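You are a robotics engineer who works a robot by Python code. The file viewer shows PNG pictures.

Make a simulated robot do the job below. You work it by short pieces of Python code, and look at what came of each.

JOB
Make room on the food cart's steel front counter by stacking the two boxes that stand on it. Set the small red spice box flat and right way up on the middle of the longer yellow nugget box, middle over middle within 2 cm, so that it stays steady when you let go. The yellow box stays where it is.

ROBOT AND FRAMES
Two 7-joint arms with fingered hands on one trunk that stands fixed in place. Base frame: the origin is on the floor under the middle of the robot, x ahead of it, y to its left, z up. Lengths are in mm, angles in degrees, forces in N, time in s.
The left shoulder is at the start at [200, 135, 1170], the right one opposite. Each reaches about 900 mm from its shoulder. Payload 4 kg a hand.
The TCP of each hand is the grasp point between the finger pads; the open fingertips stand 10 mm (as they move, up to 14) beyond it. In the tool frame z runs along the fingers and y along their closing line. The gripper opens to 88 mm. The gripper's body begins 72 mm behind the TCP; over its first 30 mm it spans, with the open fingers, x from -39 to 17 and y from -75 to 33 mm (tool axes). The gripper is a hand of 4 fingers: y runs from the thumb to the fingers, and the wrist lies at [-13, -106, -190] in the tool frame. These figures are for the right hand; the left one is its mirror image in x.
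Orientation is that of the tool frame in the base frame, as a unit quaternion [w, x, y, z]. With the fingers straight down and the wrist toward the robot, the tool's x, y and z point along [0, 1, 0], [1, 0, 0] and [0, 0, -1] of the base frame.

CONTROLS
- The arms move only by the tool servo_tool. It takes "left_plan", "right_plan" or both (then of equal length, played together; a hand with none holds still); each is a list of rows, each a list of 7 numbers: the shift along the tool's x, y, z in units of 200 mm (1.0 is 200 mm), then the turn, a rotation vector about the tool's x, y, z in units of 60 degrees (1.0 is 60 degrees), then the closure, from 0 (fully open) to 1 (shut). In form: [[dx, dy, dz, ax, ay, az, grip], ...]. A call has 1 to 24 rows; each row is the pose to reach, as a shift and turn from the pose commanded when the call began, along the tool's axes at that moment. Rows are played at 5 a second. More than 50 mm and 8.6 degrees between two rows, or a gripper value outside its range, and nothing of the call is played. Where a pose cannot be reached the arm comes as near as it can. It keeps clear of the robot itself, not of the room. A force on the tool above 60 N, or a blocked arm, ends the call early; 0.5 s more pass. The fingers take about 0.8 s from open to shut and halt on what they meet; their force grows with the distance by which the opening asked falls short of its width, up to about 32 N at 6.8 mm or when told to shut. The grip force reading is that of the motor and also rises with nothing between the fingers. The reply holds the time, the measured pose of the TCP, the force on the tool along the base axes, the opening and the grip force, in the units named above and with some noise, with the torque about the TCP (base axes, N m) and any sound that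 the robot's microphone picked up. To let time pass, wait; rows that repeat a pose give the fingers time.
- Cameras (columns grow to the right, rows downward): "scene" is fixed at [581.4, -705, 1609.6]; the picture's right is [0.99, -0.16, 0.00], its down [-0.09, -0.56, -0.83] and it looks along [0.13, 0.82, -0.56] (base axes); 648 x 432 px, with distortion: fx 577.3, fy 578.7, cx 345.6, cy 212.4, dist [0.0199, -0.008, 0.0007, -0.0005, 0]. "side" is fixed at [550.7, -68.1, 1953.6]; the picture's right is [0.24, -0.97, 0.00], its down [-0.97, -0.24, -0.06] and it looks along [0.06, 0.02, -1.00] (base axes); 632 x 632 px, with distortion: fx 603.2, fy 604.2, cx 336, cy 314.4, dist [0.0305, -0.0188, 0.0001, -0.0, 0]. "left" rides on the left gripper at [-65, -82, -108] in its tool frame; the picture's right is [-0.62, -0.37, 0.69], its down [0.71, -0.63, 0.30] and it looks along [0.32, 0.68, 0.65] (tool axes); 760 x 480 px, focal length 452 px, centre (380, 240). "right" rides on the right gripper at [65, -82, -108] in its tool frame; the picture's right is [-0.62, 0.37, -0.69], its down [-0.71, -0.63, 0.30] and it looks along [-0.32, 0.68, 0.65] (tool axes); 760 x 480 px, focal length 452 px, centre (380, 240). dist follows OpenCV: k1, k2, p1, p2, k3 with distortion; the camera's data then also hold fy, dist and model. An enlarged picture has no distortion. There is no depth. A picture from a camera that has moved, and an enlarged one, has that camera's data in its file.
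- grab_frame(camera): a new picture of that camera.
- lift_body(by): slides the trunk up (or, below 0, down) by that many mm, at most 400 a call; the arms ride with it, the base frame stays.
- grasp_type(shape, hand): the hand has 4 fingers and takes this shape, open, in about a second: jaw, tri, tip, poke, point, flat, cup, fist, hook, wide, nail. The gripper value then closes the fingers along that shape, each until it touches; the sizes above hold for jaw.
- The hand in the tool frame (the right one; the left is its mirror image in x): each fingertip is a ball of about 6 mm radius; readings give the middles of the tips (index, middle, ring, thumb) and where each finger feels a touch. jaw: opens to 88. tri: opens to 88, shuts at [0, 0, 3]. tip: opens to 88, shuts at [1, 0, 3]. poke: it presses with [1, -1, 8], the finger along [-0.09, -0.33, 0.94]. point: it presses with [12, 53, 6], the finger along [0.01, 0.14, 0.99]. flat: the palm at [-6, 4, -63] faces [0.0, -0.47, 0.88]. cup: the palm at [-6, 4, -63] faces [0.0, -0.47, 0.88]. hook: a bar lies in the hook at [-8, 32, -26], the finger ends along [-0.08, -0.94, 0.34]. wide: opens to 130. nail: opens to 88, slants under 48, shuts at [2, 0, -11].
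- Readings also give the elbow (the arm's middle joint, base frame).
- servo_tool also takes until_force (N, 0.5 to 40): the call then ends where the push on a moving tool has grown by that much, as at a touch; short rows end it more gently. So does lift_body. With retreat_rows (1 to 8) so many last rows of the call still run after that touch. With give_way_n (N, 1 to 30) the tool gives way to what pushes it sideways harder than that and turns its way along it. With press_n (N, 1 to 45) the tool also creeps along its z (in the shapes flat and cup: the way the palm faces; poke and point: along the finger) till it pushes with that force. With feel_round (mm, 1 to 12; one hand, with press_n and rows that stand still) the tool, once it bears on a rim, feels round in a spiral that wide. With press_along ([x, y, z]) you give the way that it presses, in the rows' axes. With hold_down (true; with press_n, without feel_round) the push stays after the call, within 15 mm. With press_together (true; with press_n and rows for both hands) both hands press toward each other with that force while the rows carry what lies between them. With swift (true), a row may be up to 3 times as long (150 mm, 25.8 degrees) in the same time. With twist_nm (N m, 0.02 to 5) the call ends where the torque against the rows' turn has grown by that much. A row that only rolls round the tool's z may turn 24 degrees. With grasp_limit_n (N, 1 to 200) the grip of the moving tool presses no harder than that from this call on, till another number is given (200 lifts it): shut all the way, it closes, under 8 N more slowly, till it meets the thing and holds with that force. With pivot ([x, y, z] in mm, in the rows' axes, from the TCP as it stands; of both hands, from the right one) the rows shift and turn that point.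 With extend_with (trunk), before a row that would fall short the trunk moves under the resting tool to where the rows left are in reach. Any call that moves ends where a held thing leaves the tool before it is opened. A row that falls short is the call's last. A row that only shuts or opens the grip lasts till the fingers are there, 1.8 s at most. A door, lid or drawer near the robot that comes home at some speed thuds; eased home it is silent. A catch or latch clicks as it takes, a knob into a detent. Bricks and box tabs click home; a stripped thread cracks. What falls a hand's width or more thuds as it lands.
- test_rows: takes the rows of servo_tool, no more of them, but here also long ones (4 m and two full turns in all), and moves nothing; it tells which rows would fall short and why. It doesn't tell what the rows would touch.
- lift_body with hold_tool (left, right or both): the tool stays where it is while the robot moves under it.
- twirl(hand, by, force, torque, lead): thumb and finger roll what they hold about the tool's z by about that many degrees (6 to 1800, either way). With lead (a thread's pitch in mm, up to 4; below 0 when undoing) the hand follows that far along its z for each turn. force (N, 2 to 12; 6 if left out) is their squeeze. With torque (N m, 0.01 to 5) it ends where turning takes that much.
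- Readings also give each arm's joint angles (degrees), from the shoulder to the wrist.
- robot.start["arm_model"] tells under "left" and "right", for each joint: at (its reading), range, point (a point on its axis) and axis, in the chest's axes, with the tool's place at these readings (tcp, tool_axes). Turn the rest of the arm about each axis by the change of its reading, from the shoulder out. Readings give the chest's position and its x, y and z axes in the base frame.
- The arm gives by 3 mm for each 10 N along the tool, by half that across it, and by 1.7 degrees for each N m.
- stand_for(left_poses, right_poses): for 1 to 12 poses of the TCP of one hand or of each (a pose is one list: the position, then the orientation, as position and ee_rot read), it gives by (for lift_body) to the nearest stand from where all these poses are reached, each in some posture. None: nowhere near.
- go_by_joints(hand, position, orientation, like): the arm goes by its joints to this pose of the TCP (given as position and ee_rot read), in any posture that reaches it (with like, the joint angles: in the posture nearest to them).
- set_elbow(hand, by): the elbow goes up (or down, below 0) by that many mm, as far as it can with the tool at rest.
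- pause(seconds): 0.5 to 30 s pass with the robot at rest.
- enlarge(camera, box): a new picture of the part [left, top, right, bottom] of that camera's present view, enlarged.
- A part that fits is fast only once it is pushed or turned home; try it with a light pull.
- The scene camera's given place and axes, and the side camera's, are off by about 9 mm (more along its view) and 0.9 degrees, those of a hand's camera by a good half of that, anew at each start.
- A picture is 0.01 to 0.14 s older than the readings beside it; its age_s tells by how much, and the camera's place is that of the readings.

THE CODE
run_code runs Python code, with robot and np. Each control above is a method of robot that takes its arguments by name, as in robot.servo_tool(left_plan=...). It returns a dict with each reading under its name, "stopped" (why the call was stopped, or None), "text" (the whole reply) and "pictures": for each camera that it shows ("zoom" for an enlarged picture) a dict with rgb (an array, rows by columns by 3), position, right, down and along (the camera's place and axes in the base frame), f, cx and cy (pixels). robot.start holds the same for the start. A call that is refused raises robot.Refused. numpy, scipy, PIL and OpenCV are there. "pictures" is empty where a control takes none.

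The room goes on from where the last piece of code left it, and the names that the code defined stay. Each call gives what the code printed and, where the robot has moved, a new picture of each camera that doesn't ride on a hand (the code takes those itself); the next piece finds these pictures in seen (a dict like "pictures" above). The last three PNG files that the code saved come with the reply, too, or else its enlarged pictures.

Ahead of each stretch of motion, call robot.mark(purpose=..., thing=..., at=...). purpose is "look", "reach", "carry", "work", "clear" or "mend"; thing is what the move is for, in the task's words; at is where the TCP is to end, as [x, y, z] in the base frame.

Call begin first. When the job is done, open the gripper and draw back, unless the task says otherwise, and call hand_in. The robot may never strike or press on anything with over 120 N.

Request:
begin()

```text
The code runs in /workdir/runs/start0.
t: 0.0
left_position: [524.9, 202.5, 1323.1]
left_ee_rot: [0.0, 0.707, 0.708, 0.0]
left_contact_force: [-0.3, 1.2, 0.9]
left_wrist_torque: [0.0, 0.01, 0.03]
left_width: 87.6
left_grip_force: 0.0
left_shape: jaw
left_fingertips: [[-4.6, 49.5, 2.8], [9.3, 49.5, 2.1], [22.8, 49.3, 0.2], [0.0, -49.2, 0.9]]
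left_joint angles: [3.9, -20.7, -11.3, 118.0, 7.5, 46.7, -19.2]
left_elbow: [109.6, 132.4, 1521.3]
right_position: [491.1, -311.2, 1309.7]
right_ee_rot: [-0.001, 0.707, 0.707, 0.0]
right_contact_force: [-0.7, -0.1, 0.1]
right_wrist_torque: [0.01, -0.01, -0.02]
right_width: 87.7
right_grip_force: 0.1
right_shape: jaw
right_fingertips: [[5.2, 50.0, 2.5], [-9.6, 49.7, 2.7], [-22.7, 50.2, -0.4], [-0.3, -50.2, 1.0]]
right_joint angles: [31.1, -15.3, -11.3, 116.4, 26.8, 53.1, -54.1]
right_elbow: [144.9, -109.1, 1527.4]
trunk travel left (down, up): [-625.0, 145.0]
chest position: [201.4, -0.6, 1169.2]
chest axes: [[1.0, -0.0002, -0.0009], [0.0002, 1.0, 0.0], [0.0009, 0.0, 1.0]]
at 0 s; pictures: scene, side
```

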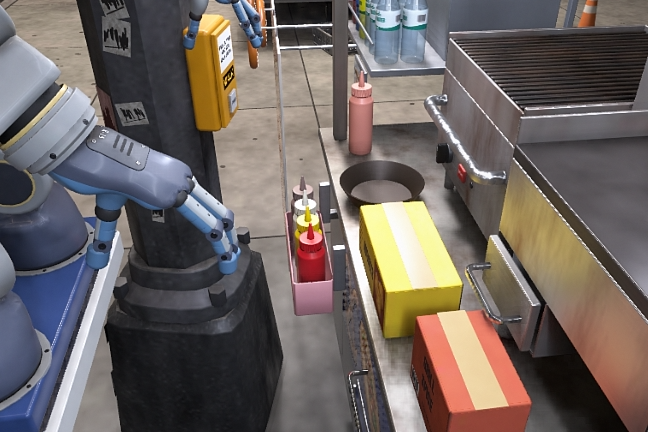

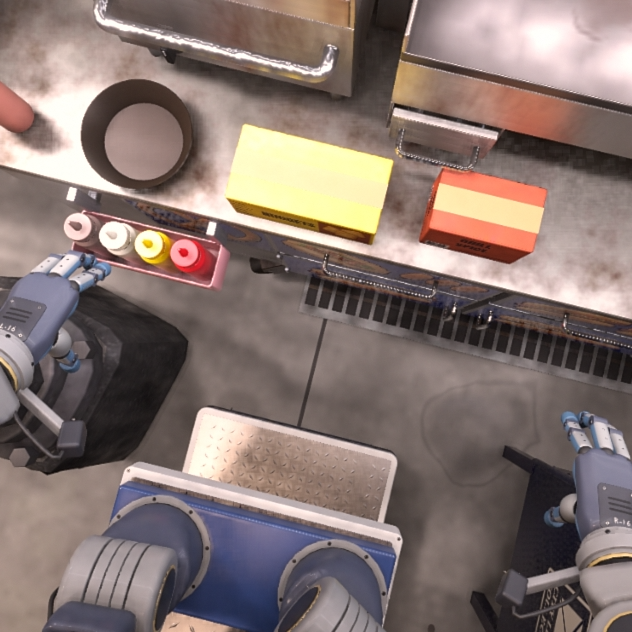

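```python
from PIL import Image
import cv2, json
print(robot.start.keys())
for k,v in robot.start['pictures'].items():
    print(k,{a:b for a,b in v.items() if a!='rgb'})
print(robot.start['arm_model'])
z1=robot.enlarge(camera='side',box=[400,140,570,290])
z2=robot.enlarge(camera='side',box=[210,100,410,270])
z3=robot.enlarge(camera='scene',box=[390,290,550,432])
for i,z in enumerate([z1,z2,z3]):
    p=z['pictures']['zoom']
    print({a:b for a,b in p.items() if a!='rgb'},p['rgb'].shape)
    Image.fromarray(p['rgb']).save(f'z{i}.png')
```

```text
dict_keys(['stopped', 'text', 't', 'left_position', 'left_ee_rot', 'left_contact_force', 'left_wrist_torque', 'left_width', 'left_grip_force', 'left_shape', 'left_fingertips', 'left_joint angles', 'left_elbow', 'right_position', 'right_ee_rot', 'right_contact_force', 'right_wrist_torque', 'right_width', 'right_grip_force', 'right_shape', 'right_fingertips', 'right_joint angles', 'right_elbow', 'trunk travel left (down, up)', 'chest position', 'chest axes', 'pictures', 'arm_model'])
scene {'position': array([ 581.4, -705. , 1609.6]), 'right': array([ 0.9876, -0.1569,  0.    ]), 'down': array([-0.0885, -0.5571, -0.8257]), 'along': array([ 0.1295,  0.8155, -0.5641]), 'f': 577.3, 'cx': 345.6, 'cy': 212.4, 'fy': 578.7, 'dist': array([ 0.0199, -0.008 ,  0.0007, -0.0005,  0.    ]), 'model': 'radial', 'age_s': 0.036}
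right {'position': array([ 410.5, -245.2, 1418.1]), 'right': array([ 0.3684, -0.6211,  0.6917]), 'down': array([-0.6306, -0.7137, -0.305 ]), 'along': array([ 0.6832, -0.3238, -0.6546]), 'f': 451.5, 'cx': 380.0, 'cy': 240.0, 'age_s': 0.051}
left {'position': array([ 442.2,  137.6, 1431.8]), 'right': array([-0.3712, -0.6202, -0.691 ]), 'down': array([-0.6304,  0.7148, -0.3028]), 'along': array([ 0.6818,  0.3231, -0.6563]), 'f': 451.5, 'cx': 380.0, 'cy': 240.0, 'age_s': 0.024}
side {'position': array([ 550.7,  -68.1, 1953.6]), 'right': array([ 0.2439, -0.9698,  0.    ]), 'down': array([-0.9678, -0.2434, -0.0635]), 'along': array([ 0.0616,  0.0155, -0.998 ]), 'f': 603.2, 'cx': 336.0, 'cy': 314.4, 'fy': 604.2, 'dist': array([ 0.0305, -0.0188,  0.0001, -0.    ,  0.    ]), 'model': 'radial', 'age_s': 0.037}
{'left': {'at': [3.93, -20.66, -11.29, 118.02, 7.52, 46.69, -19.2], 'range': [[-124.0, 124.0], [-84.0, 118.0], [-147.0, 147.0], [2.0, 147.0], [-164.0, 164.0], [-115.0, 115.0], [-172.0, 172.0]], 'point': [[-0.9, 135.0, -149.5], [-1.1, 135.0, 0.5], [-39.2, 132.4, 101.6], [-94.8, 135.9, 350.4], [7.7, 164.1, 373.4], [216.7, 216.1, 344.4], [258.9, 216.1, 288.5]], 'axis': [[-0.0009, 0.0, 1.0], [-0.0685, 0.9977, -0.0001], [0.3528, 0.0241, -0.9354], [-0.2499, 0.9658, -0.0693], [-0.9618, -0.2392, 0.1334], [-0.2624, 0.9444, -0.1982], [-0.6026, 0.0, 0.7981]], 'slides': [False, False, False, False, False, False, False], 'tcp': [322.8, 203.5, 154.7], 'tool_axes': [[0.0001, 1.0, 0.0], [1.0, -0.0001, 0.0009], [0.0009, 0.0, -1.0]]}, 'right': {'at': [31.07, -15.3, -11.26, 116.44, 26.8, 53.07, -54.09], 'range': [[-124.0, 124.0], [-84.0, 118.0], [-147.0, 147.0], [2.0, 147.0], [-164.0, 164.0], [-115.0, 115.0], [-172.0, 172.0]], 'point': [[-0.9, -135.0, -149.5], [-1.1, -135.0, 0.5], [-25.6, -120.2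, 104.7], [-56.6, -110.1, 357.6], [22.9, -182.6, 373.7], [182.9, -323.4, 330.9], [225.0, -323.4, 275.0]], 'axis': [[0.0009, 0.0, -1.0], [0.5161, 0.8565, 0.0004], [-0.2269, 0.1362, 0.9644], [0.6674, 0.7429, 0.0521], [0.7361, -0.6475, -0.1971], [0.6465, 0.5865, 0.4879], [0.6025, -0.0001, -0.7981]], 'slides': [False, False, False, False, False, False, False], 'tcp': [288.9, -310.8, 141.1], 'tool_axes': [[0.0001, 1.0, 0.0], [1.0, -0.0001, 0.0008], [0.0008, 0.0, -1.0]]}}
{'position': array([ 550.7,  -68.1, 1953.6]), 'right': array([ 0.2439, -0.9698,  0.    ]), 'down': array([-0.9678, -0.2434, -0.0635]), 'along': array([ 0.0616,  0.0155, -0.998 ]), 'f': 2252.3, 'cx': -238.3, 'cy': 685.4, 'age_s': 0.037} (632, 632, 3)
{'position': array([ 550.7,  -68.1, 1953.6]), 'right': array([ 0.2439, -0.9698,  0.    ]), 'down': array([-0.9678, -0.2434, -0.0635]), 'along': array([ 0.0616,  0.0155, -0.998 ]), 'f': 1908.0, 'cx': 397.9, 'cy': 723.3, 'age_s': 0.037} (632, 632, 3)
{'position': array([ 581.4, -705. , 1609.6]), 'right': array([ 0.9876, -0.1569,  0.    ]), 'down': array([-0.0885, -0.5571, -0.8257]), 'along': array([ 0.1295,  0.8155, -0.5641]), 'f': 1785.0, 'cx': -59.9, 'cy': -238.7, 'age_s': 0.036} (436, 648, 3)
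at 0 s; pictures: z0.png, z1.png, z2.png
```

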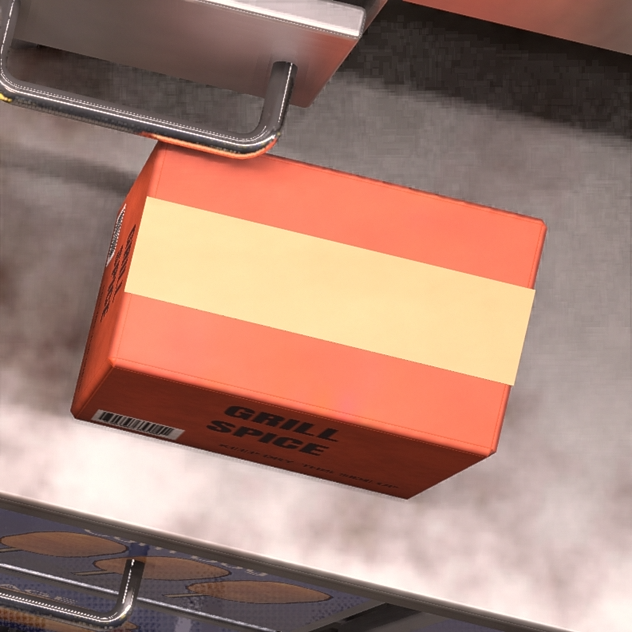

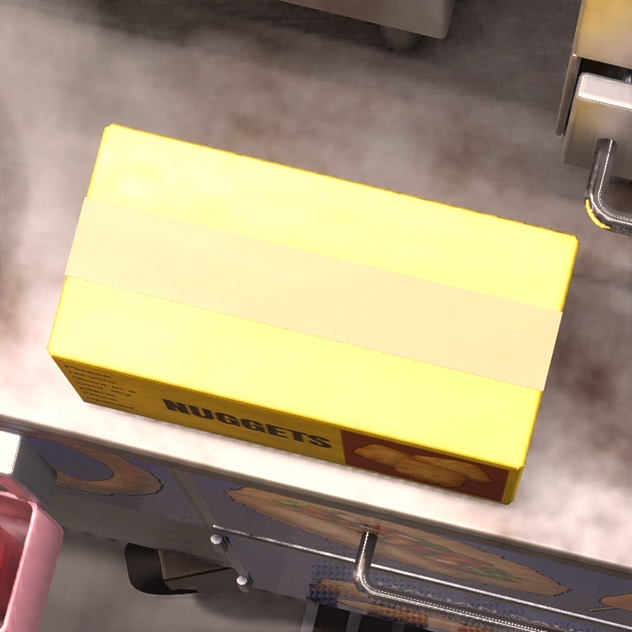

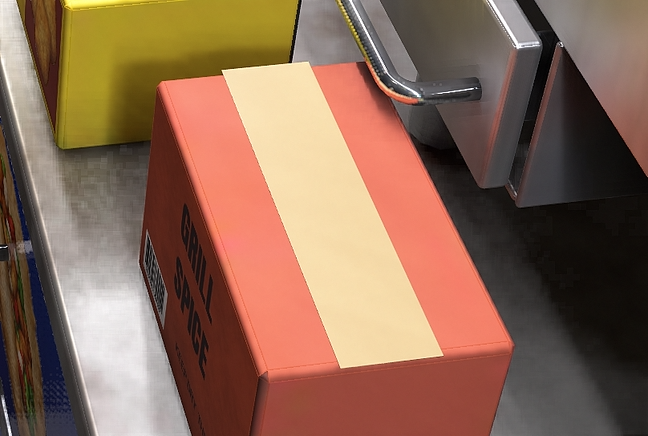

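```python
P={}
P['s_red']=z1['pictures']['zoom'];P['s_yel']=z2['pictures']['zoom'];P['c_red']=z3['pictures']['zoom']
z4=robot.enlarge(camera='scene',box=[340,185,550,350]);P['c_yel']=z4['pictures']['zoom']
Image.fromarray(P['c_yel']['rgb']).save('z3.png')
for c in ['right','left']:
    P[c+'0']=robot.grab_frame(camera=c)['pictures'][c]
    Image.fromarray(P[c+'0']['rgb']).save(c+'0.png')
print({a:b for a,b in P['c_yel'].items() if a!='rgb'})
```

```text
{'position': array([ 581.4, -705. , 1609.6]), 'right': array([ 0.9876, -0.1569,  0.    ]), 'down': array([-0.0885, -0.5571, -0.8257]), 'along': array([ 0.1295,  0.8155, -0.5641]), 'f': 1532.3, 'cx': 60.6, 'cy': 72.6, 'age_s': 0.036}
at 0 s; pictures: z3.png, right0.png, left0.png
```

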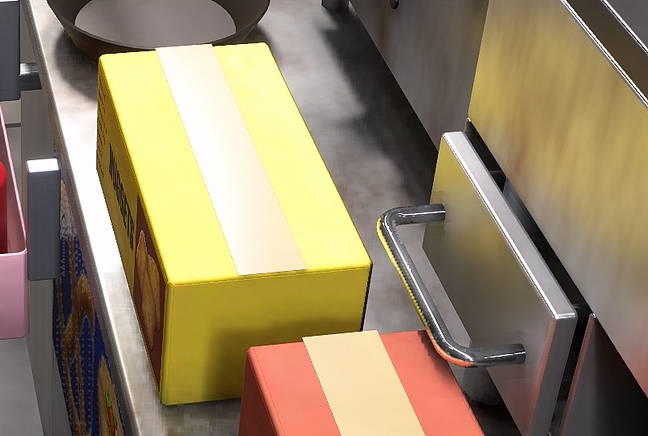

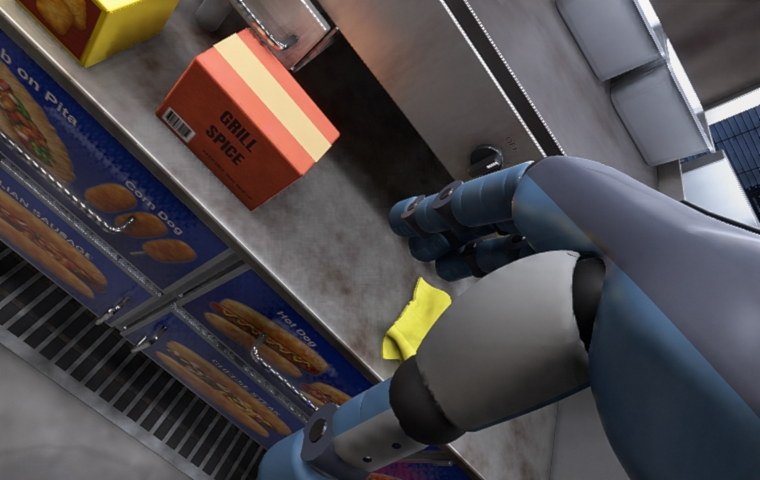

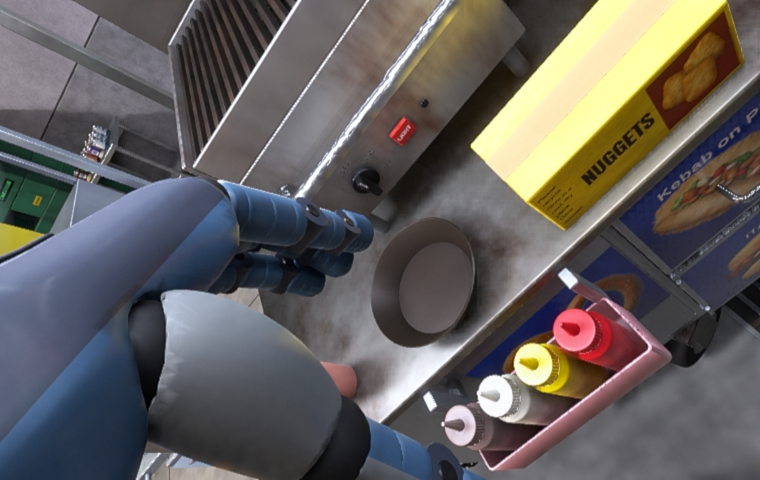

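```python
z=robot.enlarge(camera='right',box=[130,0,400,220]);P['r_red']=z['pictures']['zoom']
z=robot.enlarge(camera='left',box=[450,0,760,240]);P['l_yel']=z['pictures']['zoom']
z=robot.enlarge(camera='side',box=[370,60,530,220]);P['s_han']=z['pictures']['zoom']
for k in ['r_red','l_yel','s_han']:
    Image.fromarray(P[k]['rgb']).save(k+'.png');print(k,P[k]['rgb'].shape,{a:b for a,b in P[k].items() if a!='rgb'})
```

```text
r_red (480, 760, 3) {'position': array([ 410.5, -245.2, 1418.1]), 'right': array([ 0.3684, -0.6211,  0.6917]), 'down': array([-0.6306, -0.7137, -0.305 ]), 'along': array([ 0.6832, -0.3238, -0.6546]), 'f': 985.1, 'cx': 630.9, 'cy': 523.6, 'age_s': 0.051}
l_yel (480, 760, 3) {'position': array([ 442.2,  137.6, 1431.8]), 'right': array([-0.3712, -0.6202, -0.691 ]), 'down': array([-0.6304,  0.7148, -0.3028]), 'along': array([ 0.6818,  0.3231, -0.6563]), 'f': 903.0, 'cx': 0.0, 'cy': 480.0, 'age_s': 0.024}
s_han (632, 632, 3) {'position': array([ 550.7,  -68.1, 1953.6]), 'right': array([ 0.2439, -0.9698,  0.    ]), 'down': array([-0.9678, -0.2434, -0.0635]), 'along': array([ 0.0616,  0.0155, -0.998 ]), 'f': 2390.0, 'cx': -134.2, 'cy': 1002.9, 'age_s': 0.037}
at 0 s; pictures: r_red.png, l_yel.png, s_han.png
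```

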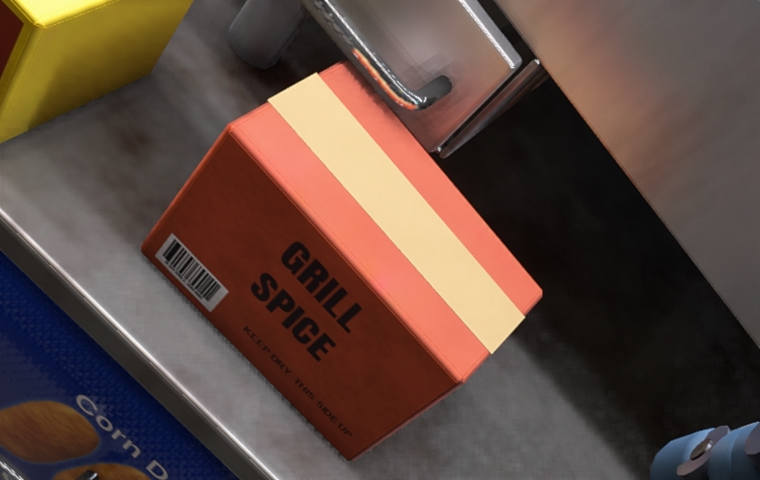

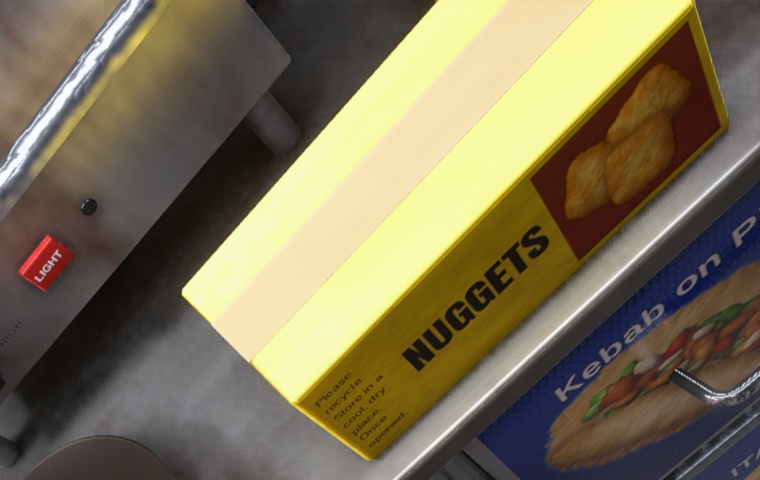

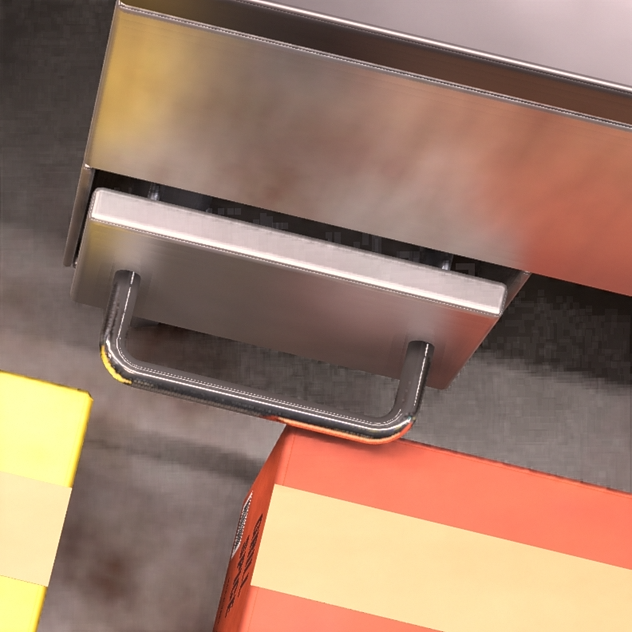

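```python
def ray(p,u,v):
    if 'dist' in p:
        K=np.array([[p['f'],0,p['cx']],[0,p['fy'],p['cy']],[0,0,1]])
        x,y=cv2.undistortPoints(np.array([[[u,v]]],float),K,np.array(p['dist']))[0,0]
    else: x,y=(u-p['cx'])/p['f'],(v-p['cy'])/p['f']
    d=x*np.array(p['right'])+y*np.array(p['down'])+np.array(p['along'])
    return np.array(p['position'],float),d/np.linalg.norm(d)
def tri(obs):
    A=np.zeros((3,3));b=np.zeros(3);R=[]
    for k,(u,v) in obs.items():
        o,d=ray(P[k],u,v);M=np.eye(3)-np.outer(d,d);A+=M;b+=M@o;R.append((o,M))
    x=np.linalg.solve(A,b)
    return x.round(1),[round(float(np.linalg.norm(M@(x-o))),1) for o,M in R]
def proj(p,X):
    d=np.array(X)-p['position'];z=d@p['along']
    return np.array([p['cx']+p['f']*(d@p['right'])/z,p['cy']+p['f']*(d@p['down'])/z])
OBS={
'r_top_nl':{'s_red':(109,360),'c_red':(160,82),'r_red':(229,125),'c_yel':(248,348)},
'r_top_nr':{'s_red':(496,455),'c_red':(265,375),'r_red':(462,383)},
'r_top_fr':{'s_red':(546,220),'c_red':(514,345),'r_red':(543,293)},
'r_top_fl':{'s_red':(160,140),'r_red':(343,61)},
'r_bot_nl':{'s_red':(72,416),'c_red':(139,264),'r_red':(141,249)},
'r_bot_nr':{'s_red':(408,498),'r_red':(349,461)},
'r_tape_nl':{'s_red':(125,292),'c_red':(222,69),'r_red':(268,100),'c_yel':(302,337)},
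'r_tape_fl':{'s_red':(147,197),'c_red':(309,62),'r_red':(318,73),'c_yel':(377,330)},
'r_tape_nr':{'s_red':(514,385),'c_red':(340,368),'r_red':(492,354)},
'r_tape_fr':{'s_red':(535,290),'c_red':(443,356),'r_red':(525,317)},
'y_top_nl':{'s_yel':(49,353),'c_yel':(99,56),'l_yel':(296,405)},
'y_top_fl':{'s_yel':(108,124),'c_yel':(267,43),'l_yel':(182,292)},
'y_top_nr':{'s_yel':(521,469),'c_yel':(168,284),'l_yel':(693,2),'r_red':(38,27)},
'y_top_fr':{'s_yel':(578,237),'c_yel':(371,264)},
'y_bot_nr':{'s_yel':(510,504),'c_yel':(163,405),'l_yel':(729,128)},
'y_bot_nl':{'s_yel':(86,402),'l_yel':(371,461)},
'y_tape_nl':{'s_yel':(65,275),'c_yel':(155,48),'l_yel':(250,362)},
'y_tape_fl':{'s_yel':(85,197),'c_yel':(212,44),'l_yel':(211,323)},
'y_tape_nr':{'s_yel':(543,390),'c_yel':(238,275)},
'y_tape_fr':{'s_yel':(562,312),'c_yel':(306,269)},
'han_base_r':{'s_han':(420,345),'c_yel':(523,353),'r_red':(447,84)},
'han_base_l':{'s_han':(127,273),'c_yel':(443,212)},
'han_bend_r':{'s_han':(393,427),'c_yel':(456,355),'r_red':(412,102)},
'dr_top_r':{'s_han':(500,314),'c_yel':(555,318),'r_red':(515,70)},
'dr_top_l':{'s_han':(92,218),'c_yel':(443,134)},
}
X={}
for k,o in OBS.items():
    X[k],e=tri(o);print(k,X[k],e)
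```

```text
r_top_nl [ 767.8 -153.5 1047.7] [5.4, 1.8, 7.5, 2.1]
r_top_nr [ 767.1 -311.3 1052. ] [7.4, 2.6, 8.1]
r_top_fr [ 866.  -310.7 1049.4] [7.0, 3.8, 7.6]
r_top_fl [ 858.4 -151.7 1054.5] [5.7, 5.7]
r_bot_nl [ 766.7 -155.3  932.9] [4.7, 4.6, 7.7]
r_bot_nr [ 764.7 -308.5  944. ] [6.2, 6.2]
r_tape_nl [ 796.1 -152.8 1050.4] [5.5, 1.6, 7.5, 1.8]
r_tape_fl [ 836.8 -152.8 1049.3] [5.2, 2.3, 7.7, 1.9]
r_tape_nr [ 796.3 -312.4 1052.5] [7.0, 3.6, 8.0]
r_tape_fr [ 836.6 -312.3 1051.6] [6.8, 3.9, 8.0]
y_top_nl [ 744.7  164.7 1015.1] [4.3, 3.9, 4.7]
y_top_fl [ 865.7  164.2 1015. ] [2.6, 2.7, 2.9]
y_top_nr [ 741.2  -76.2 1023.9] [6.5, 1.3, 7.1, 6.7]
y_top_fr [ 861.5  -81.1 1027. ] [1.8, 1.8]
y_bot_nr [741.9 -77.7 922. ] [5.7, 4.6, 6.9]
y_bot_nl [749.2 164.7 900.2] [3.5, 3.5]
y_tape_nl [ 784.8  165.5 1017.9] [3.3, 3.2, 3.5]
y_tape_fl [ 826.   165.2 1018. ] [2.6, 2.4, 2.6]
y_tape_nr [ 782.3  -82.7 1031. ] [1.3, 1.3]
y_tape_fr [ 822.3  -82.4 1029.8] [1.6, 1.6]
han_base_r [ 898.1 -192.1 1063.9] [5.3, 3.6, 7.3]
han_base_l [ 898.7  -82.6 1061.7] [1.7, 1.7]
han_bend_r [ 864.2 -189.5 1064.3] [5.3, 3.1, 6.6]
dr_top_r [ 899.4 -211.1 1104.5] [6.0, 3.3, 6.9]
dr_top_l [ 899.3  -64.7 1102.9] [1.7, 1.7]
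at 0 s; pictures: none, as the robot has not moved
```

```python
z=robot.enlarge(camera='scene',box=[60,110,270,290]);P['c_hand']=z['pictures']['zoom']
z=robot.enlarge(camera='scene',box=[430,100,648,400]);P['c_grid']=z['pictures']['zoom']
z=robot.enlarge(camera='side',box=[370,0,632,262]);P['s_grid']=z['pictures']['zoom']
for k in ['c_hand','c_grid','s_grid']:
    Image.fromarray(P[k]['rgb']).save(k+'.png');print(k,P[k]['rgb'].shape,{a:b for a,b in P[k].items() if a in('f','cx','cy')})
```

```text
c_hand (436, 648, 3) {'f': 1404.0, 'cx': 761.3, 'cy': 248.1}
c_grid (436, 648, 3) {'f': 843.3, 'cx': 144.7, 'cy': 163.6}
s_grid (632, 632, 3) {'f': 1464.1, 'cx': -82.1, 'cy': 757.4}
at 0 s; pictures: c_hand.png, c_grid.png, s_grid.png
```

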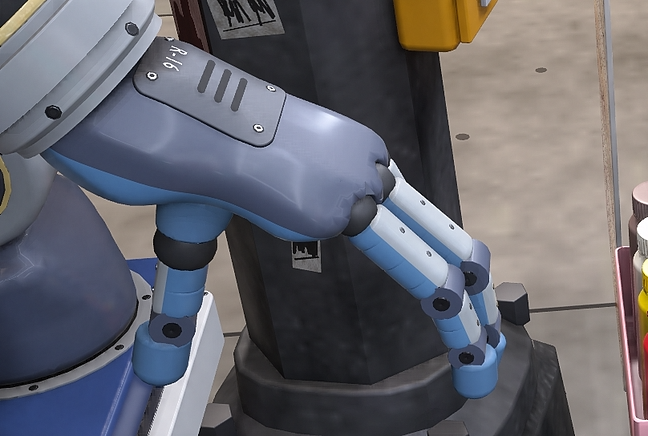

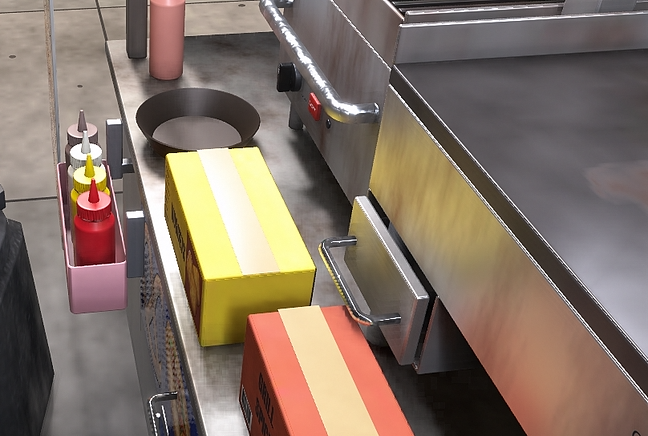

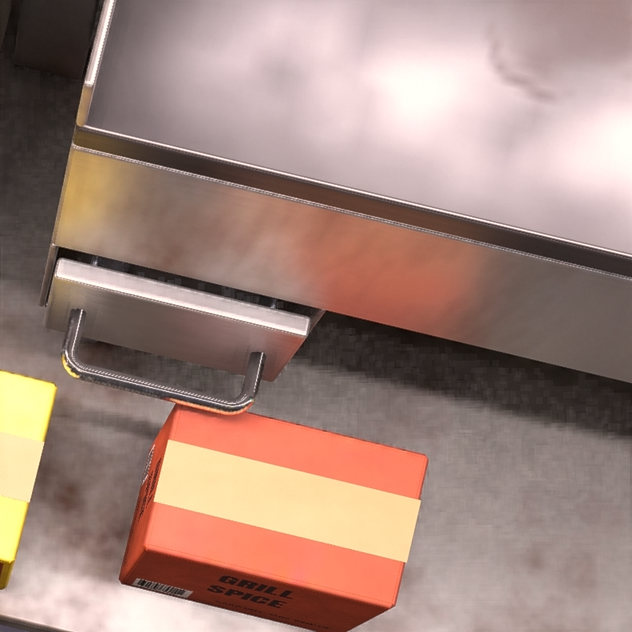

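```python
from scipy.optimize import least_squares
from scipy.spatial.transform import Rotation as Rot
OBS['gr_top_l']={'s_grid':(73,147),'c_grid':(391,84)}
OBS['gr_bot_l']={'s_grid':(54,245),'c_grid':(370,188)}
for k in ['gr_top_l','gr_bot_l']: print(k,tri(OBS[k]))
def camof(k): return {'s':'side','c':'scene','r':'right','l':'left'}[k[0]]
def Rq(q): return Rot.from_quat([q[1],q[2],q[3],q[0]])
# hand geometry from scene zoom, on the plane of the ring finger / thumb
tcp=np.array(robot.start['right_position']);Rr=Rq(robot.start['right_ee_rot'])
for t in robot.start['right_fingertips']:
    w=tcp+Rr.apply(t);print(t,proj(P['c_hand'],w).round(0),proj(robot.start['pictures']['side'],w).round(0),proj(P['right0'],w).round(0))
def onplane(p,u,v,ax,val):
    o,d=ray(p,u,v);return o+d*(val-o[ax])/d[ax]
for n,(u,v),xx in [('tip',(476,378),-23),('dip',(466,357),-28),('pip',(441,303),-28),('mcp',(360,215),-23),('ttip',(160,364),0),('tip j',(173,331),-8),('tmcp',(185,246),0),('palm',(310,238),-25)]:
    w=onplane(P['c_hand'],u,v,1,tcp[1]+xx);print(n,Rr.inv().apply(w-tcp).round(0))
z=robot.enlarge(camera='side',box=[490,390,632,632]);P['s_rh']=z['pictures']['zoom']
z=robot.enlarge(camera='side',box=[0,230,160,460]);P['s_lh']=z['pictures']['zoom']
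for k,h in [('s_rh','right'),('s_lh','left')]:
    im=P[k]['rgb'].copy()
    for t in robot.start[h+'_fingertips']:
        w=np.array(robot.start[h+'_position'])+Rq(robot.start[h+'_ee_rot']).apply(t)
        u=proj(P[k],w);cv2.circle(im,(int(u[0]),int(u[1])),3,(255,0,0),-1)
    Image.fromarray(im).save(k+'.png')
```

```text
gr_top_l (array([ 917.5,  -57.4, 1226.8]), [0.4, 0.4])
gr_bot_l (array([ 915.9,  -58.8, 1108.3]), [1.1, 1.1])
[5.2, 50.0, 2.5] [468. 337.] [551. 416.] [403. 227.]
[-9.6, 49.7, 2.7] [467. 364.] [564. 420.] [424. 254.]
[-22.7, 50.2, -0.4] [467. 381.] [578. 423.] [448. 273.]
[-0.3, -50.2, 1.0] [165. 372.] [535. 511.] [288. 484.]
tip [-23.  53.  -2.]
dip [-28.  52. -15.]
pip [-28.  46. -37.]
mcp [-23.  26. -69.]
ttip [  0. -51.  -2.]
tip j [ -8. -41. -21.]
tmcp [  0. -33. -48.]
palm [-25.  11. -63.]
at 0 s; pictures: s_rh.png, s_lh.png
```

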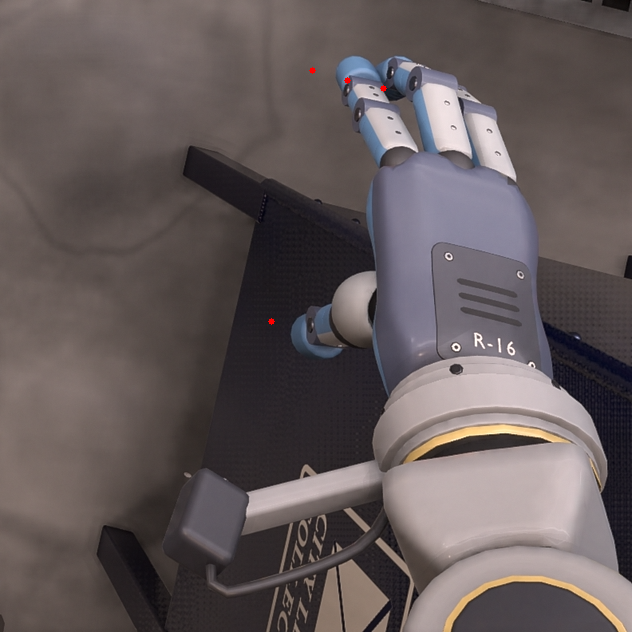

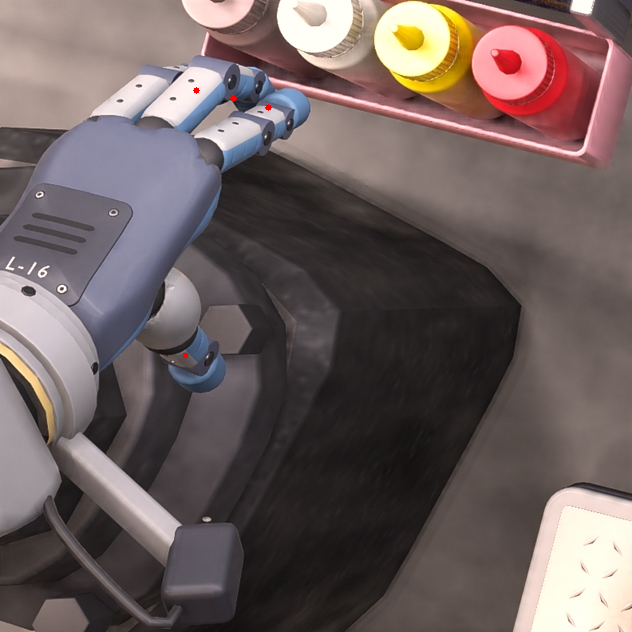

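```python
def tipw(h,i): return np.array(robot.start[h+'_position'])+Rq(robot.start[h+'_ee_rot']).apply(robot.start[h+'_fingertips'][i])
KN=[('s_rh',(356,72),tipw('right',0)),('s_rh',(312,338),tipw('right',3)),('s_lh',(291,106),tipw('left',0)),('s_lh',(199,372),tipw('left',3)),
    ('c_hand',(476,378),tipw('right',2)),('c_hand',(160,364),tipw('right',3))]
CAMS=['side','scene','right','left']
def corr(p,c):
    R=Rot.from_rotvec(np.radians(c[3:]));q=dict(p)
    q['position']=p['position']+c[:3]
    for a in('right','down','along'): q[a]=R.apply(p[a])
    return q
free=[k for k in OBS if not k.startswith(('r_','y_'))]
def boxpts(pre,b,z0):
    cx,cy,th,L,W,H,tw=b;R=Rot.from_euler('z',th,degrees=True);o={}
    for n,sx in(('n',-1),('f',1)):
        for s,sy in(('l',1),('r',-1)):
            o[f'{pre}_top_{n}{s}']=R.apply([sx*(W/2-.7),sy*(L/2-.7),H-.7])+[cx,cy,z0]
            o[f'{pre}_bot_{n}{s}']=R.apply([sx*(W/2-.7),sy*(L/2-.7),.7])+[cx,cy,z0]
            o[f'{pre}_tape_{n}{s}']=R.apply([sx*tw/2,sy*L/2,H])+[cx,cy,z0]
    return o
def unpack(v):
    C={c:v[6*i:6*i+6] for i,c in enumerate(CAMS)}
    pts={**boxpts('r',v[25:32],v[24]),**boxpts('y',v[32:39],v[24])}
    for i,k in enumerate(free): pts[k]=v[39+3*i:42+3*i]
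    return C,pts
def res(v):
    C,pts=unpack(v);r=[]
    for c in CAMS:
        s=1 if c in('side','scene') else .55
        r+=list(C[c][:3]/(6*s))+list(C[c][3:]/(.55*s))
    PC={k:corr(P[k],C[camof(k)]) for k in P}
    for k,o in OBS.items():
        for pk,uv in o.items(): r+=list((proj(PC[pk],pts[k])-uv)/(2 if k not in free else 3))
    for pk,uv,w in KN: r+=list((proj(PC[pk],w)-uv)/8)
    return np.array(r)
v0=np.r_[np.zeros(24),935,816,-232,0,160,100,112,40,803,42,0,245,122,100,40,np.concatenate([tri(OBS[k])[0] for k in free])]
S=least_squares(res,v0,loss='soft_l1');C,pts=unpack(S.x)
sd=np.sqrt(np.diag(np.linalg.inv(S.jac.T@S.jac)))
np.set_printoptions(suppress=True,precision=2,linewidth=150)
print(C);print('z0',S.x[24],sd[24]);print('red',S.x[25:32],sd[25:32]);print('yel',S.x[32:39],sd[32:39])
for k in free: print(k,pts[k])
print(np.sqrt(np.mean(res(S.x)**2)),np.abs(res(S.x)).max())
```

```text
{'side': array([ -1.28,   4.92, -10.22,   0.51,  -0.03,  -0.25]), 'scene': array([ 0.03,  0.91, -6.86,  0.54, -0.41,  0.56]), 'right': array([-2.11, -0.39,  1.05,  0.25,  0.38, -0.21]), 'left': array([ 7.77,  0.97, -1.21, -0.04, -0.09,  0.43])}
z0 927.2847937589552 4.313105454455292
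red [ 814.26 -225.      0.08  159.48   98.26  120.49   40.04] [2.72 2.14 0.29 1.01 0.91 1.5  0.61]
yel [800.79  49.72  -0.15 239.71 120.14  98.83  40.09] [2.94 2.4  0.28 1.54 1.05 1.31 0.9 ]
han_base_r [ 895.17 -185.04 1061.78]
han_base_l [ 895.92  -71.38 1060.86]
han_bend_r [ 861.71 -182.31 1061.9 ]
dr_top_r [ 896.39 -204.48 1102.59]
dr_top_l [ 896.21  -54.03 1102.53]
gr_top_l [ 912.53  -47.95 1226.88]
gr_bot_l [ 912.25  -48.32 1108.21]
0.7502536208914246 4.454336147691436
at 0 s; pictures: none, as the robot has not moved
```

```python
z=robot.enlarge(camera='side',box=[220,0,400,130]);P['s_rail']=z['pictures']['zoom']
Image.fromarray(P['s_rail']['rgb']).save('s_rail.png')
PC={k:corr(P[k],C[camof(k)]) for k in P}
print('counter edge',onplane(PC['s_red'],0,497,2,927),onplane(PC['s_red'],500,628,2,927))
robot.mark(purpose='reach',thing='small red spice box',at=[814,-224,1028])
r=robot.grasp_type(shape='wide',hand='right');print(r['text'])
z=robot.enlarge(camera='scene',box=[60,110,270,290]);P['c_hand2']=z['pictures']['zoom']
Image.fromarray(P['c_hand2']['rgb']).save('c_hand2.png')
P['right1']=robot.grab_frame(camera='right')['pictures']['right'];Image.fromarray(P['right1']['rgb']).save('right1.png')
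```

```text
counter edge [ 721.91 -123.15  927.  ] [ 717.71 -356.21  927.  ]
t: 0.9
left_position: [525.1, 202.7, 1323.3]
left_ee_rot: [0.0, 0.707, 0.708, 0.0]
left_contact_force: [0.1, 0.0, -0.2]
left_wrist_torque: [0.01, 0.05, 0.0]
left_width: 87.6
left_grip_force: 0.0
left_shape: jaw
left_fingertips: [[-4.6, 49.5, 2.8], [9.3, 49.5, 2.1], [22.8, 49.3, 0.2], [0.0, -49.2, 0.9]]
left_joint angles: [3.9, -20.6, -11.3, 117.9, 7.5, 46.8, -19.2]
left_elbow: [109.6, 132.4, 1521.3]
right_position: [491.4, -310.9, 1309.9]
right_ee_rot: [-0.001, 0.707, 0.707, 0.0]
right_contact_force: [-0.2, -0.4, -0.1]
right_wrist_torque: [0.0, -0.05, 0.0]
right_width: 128.0
right_grip_force: 0.0
right_shape: wide
right_fingertips: [[4.9, 70.8, -11.9], [-8.4, 71.5, -9.6], [-22.8, 67.5, -12.5], [-1.0, -69.3, -12.1]]
right_joint angles: [31.1, -15.3, -11.2, 116.4, 26.7, 53.1, -54.0]
right_elbow: [144.9, -109.1, 1527.4]
trunk travel left (down, up): [-625.0, 145.0]
chest position: [201.4, -0.5, 1169.2]
chest axes: [[1.0, 0.0, -0.0009], [0.0, 1.0, 0.0], [0.0009, 0.0, 1.0]]
at 1 s; pictures: scene, side, s_rail.png, c_hand2.png, right1.png
```

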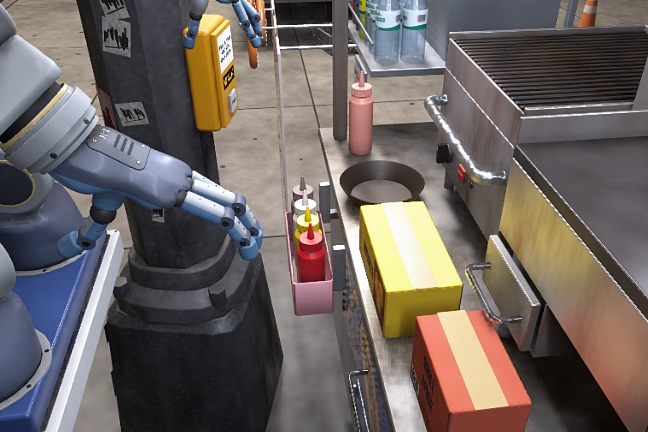

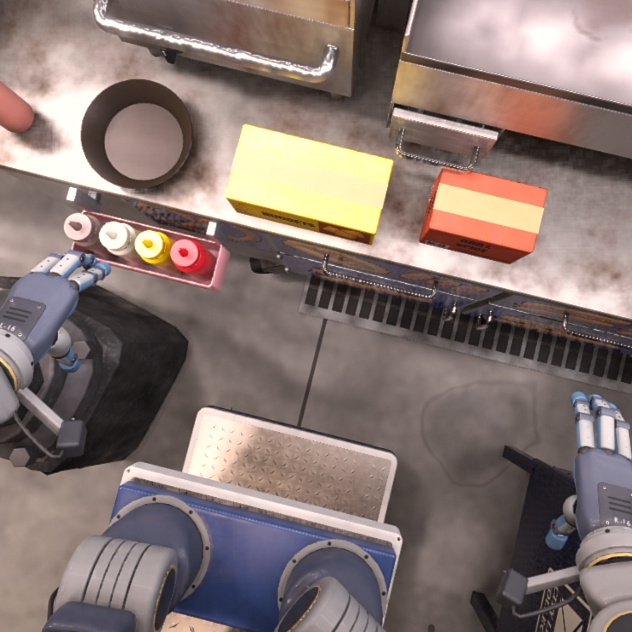

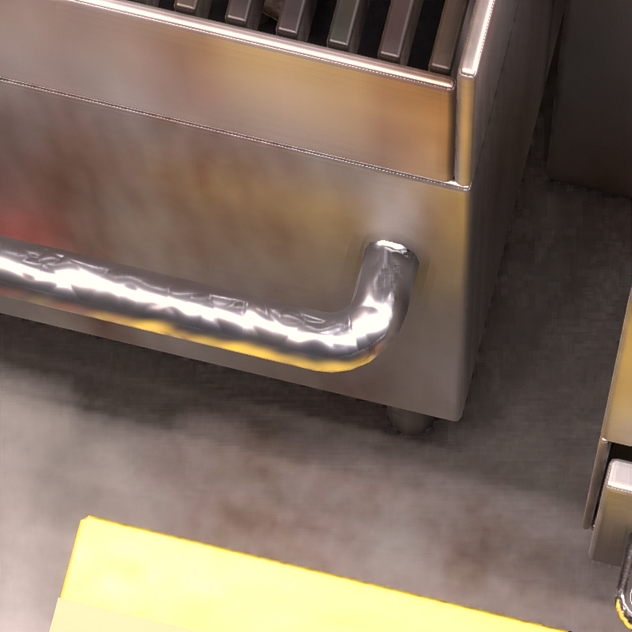

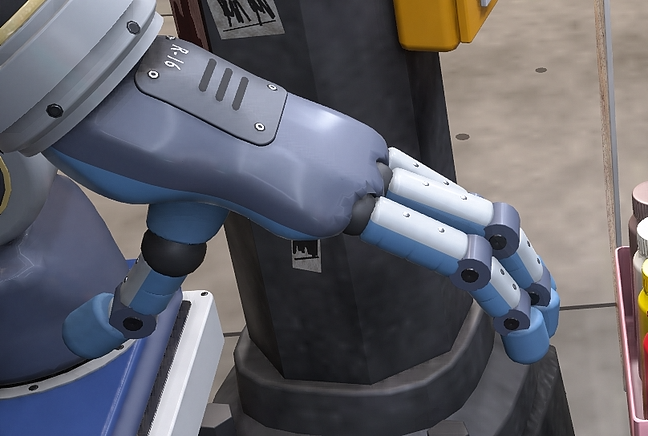

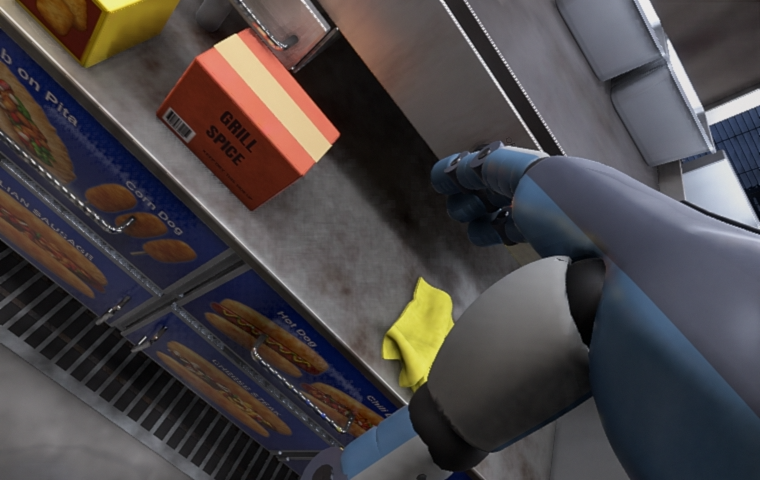

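```python
z=robot.enlarge(camera='side',box=[515,460,620,565]);P['s_th']=z['pictures']['zoom']
z=robot.enlarge(camera='scene',box=[40,180,148,270]);P['c_th']=z['pictures']['zoom']
PC={k:corr(P[k],C[camof(k)]) for k in P}
tcp=np.array(r['right_position']);Rr=Rq(r['right_ee_rot'])
for k in ['s_th','c_th']:
    im=P[k]['rgb'].copy()
    w=tcp+Rr.apply(r['right_fingertips'][3]);u=proj(PC[k],w)
    rad=6*P[k]['f']/((w-PC[k]['position'])@PC[k]['along'])
    cv2.circle(im,(int(u[0]),int(u[1])),int(rad),(255,0,0),1)
    Image.fromarray(im).save(k+'.png')
def tri2(obs):
    A=np.zeros((3,3));b=np.zeros(3);R=[]
    for k,(u,v) in obs.items():
        o,d=ray(PC[k],u,v);M=np.eye(3)-np.outer(d,d);A+=M;b+=M@o;R.append((o,M))
    x=np.linalg.solve(A,b)
    return x.round(1),[round(float(np.linalg.norm(M@(x-o))),1) for o,M in R]
print('rail base',tri2({'s_rail':(390,260),'c_grid':(372,112)}),'bend',tri2({'s_rail':(350,338),'c_grid':(338,111)}))
for n,(u,v),xx in [('tip',(526,343),-23),('dip',(511,323),-28),('pip',(470,275),-28),('mcp',(360,215),-23),('ttip',(88,335),0),('tip j',(132,323),-8),('tmcp',(173,253),0)]:
    w=onplane(PC['c_hand2'],u,v,1,tcp[1]+xx);print(n,Rr.inv().apply(w-tcp).round(0))
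```

```text
rail base (array([ 948.6,   49.6, 1138.3]), [0.7, 0.7]) bend (array([ 913.4,   57.3, 1138.3]), [1.6, 1.6])
tip [-23.  69. -13.]
dip [-28.  65. -25.]
pip [-28.  55. -45.]
mcp [-23.  24. -66.]
ttip [  0. -72. -14.]
tip j [ -8. -54. -23.]
tmcp [  0. -39. -43.]
at 1 s; pictures: s_th.png, c_th.png
```

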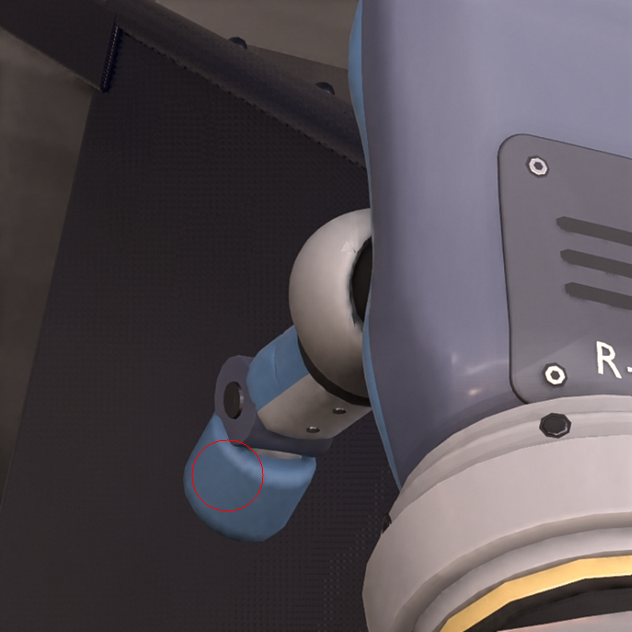

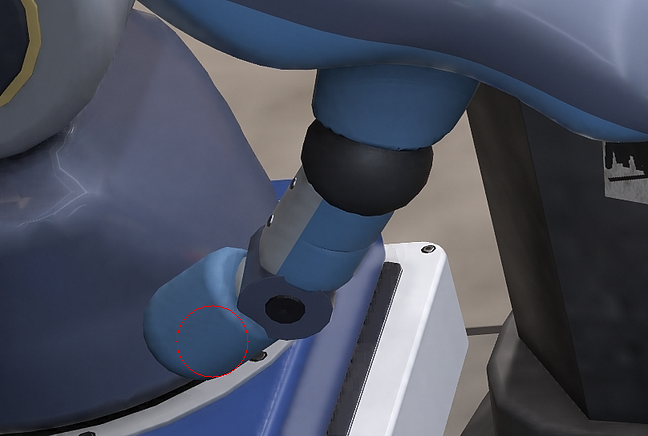

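```python
robot.mark(purpose='reach',thing='small red spice box',at=[785,-255,1060])
r=robot.grasp_type(shape='flat',hand='right')
r=robot.grasp_type(shape='flat',hand='left');print(r['text'])
z=robot.enlarge(camera='scene',box=[60,90,300,290]);P['c_hand3']=z['pictures']['zoom']
Image.fromarray(P['c_hand3']['rgb']).save('c_hand3.png')
z=robot.enlarge(camera='side',box=[470,350,632,632]);P['s_rh3']=z['pictures']['zoom']
Image.fromarray(P['s_rh3']['rgb']).save('s_rh3.png')
P['right2']=robot.grab_frame(camera='right')['pictures']['right'];Image.fromarray(P['right2']['rgb']).save('right2.png')
n=np.array([0,-.47,.88]);n/=np.linalg.norm(n);f=np.array([0,n[2],-n[1]])
for t in r['right_fingertips']: print(t[0],round(f@t,1),round(n@t,1))
```

```text
t: 2.7
left_position: [525.1, 202.7, 1323.4]
left_ee_rot: [0.0, 0.707, 0.708, 0.0]
left_contact_force: [0.0, 0.1, 0.0]
left_wrist_torque: [0.02, -0.02, 0.0]
left_width: 0.2
left_grip_force: 0.0
left_shape: flat
left_fingertips: [[-9.0, 76.7, -16.1], [9.5, 86.3, -12.8], [26.9, 81.0, -17.9], [-41.2, 43.0, -36.7]]
left_joint angles: [3.9, -20.6, -11.3, 117.9, 7.5, 46.8, -19.2]
left_elbow: [109.6, 132.4, 1521.3]
right_position: [491.4, -311.0, 1309.9]
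right_ee_rot: [-0.001, 0.707, 0.707, 0.0]
right_contact_force: [0.2, 1.4, 0.4]
right_wrist_torque: [0.0, -0.02, 0.0]
right_width: 0.1
right_grip_force: 0.0
right_shape: flat
right_fingertips: [[10.3, 81.8, -20.2], [-8.5, 89.5, -16.5], [-27.2, 81.6, -20.9], [34.1, 48.1, -39.4]]
right_joint angles: [31.1, -15.3, -11.2, 116.4, 26.7, 53.1, -54.0]
right_elbow: [144.9, -109.1, 1527.4]
trunk travel left (down, up): [-625.0, 145.0]
chest position: [201.4, -0.5, 1169.2]
chest axes: [[1.0, 0.0, -0.0009], [0.0, 1.0, 0.0], [0.0009, 0.0, 1.0]]
10.3 62.6 -56.4
-8.5 71.2 -56.7
-27.2 62.1 -56.9
34.1 23.9 -57.4
at 3 s; pictures: scene, side, c_hand3.png, s_rh3.png, right2.png
```

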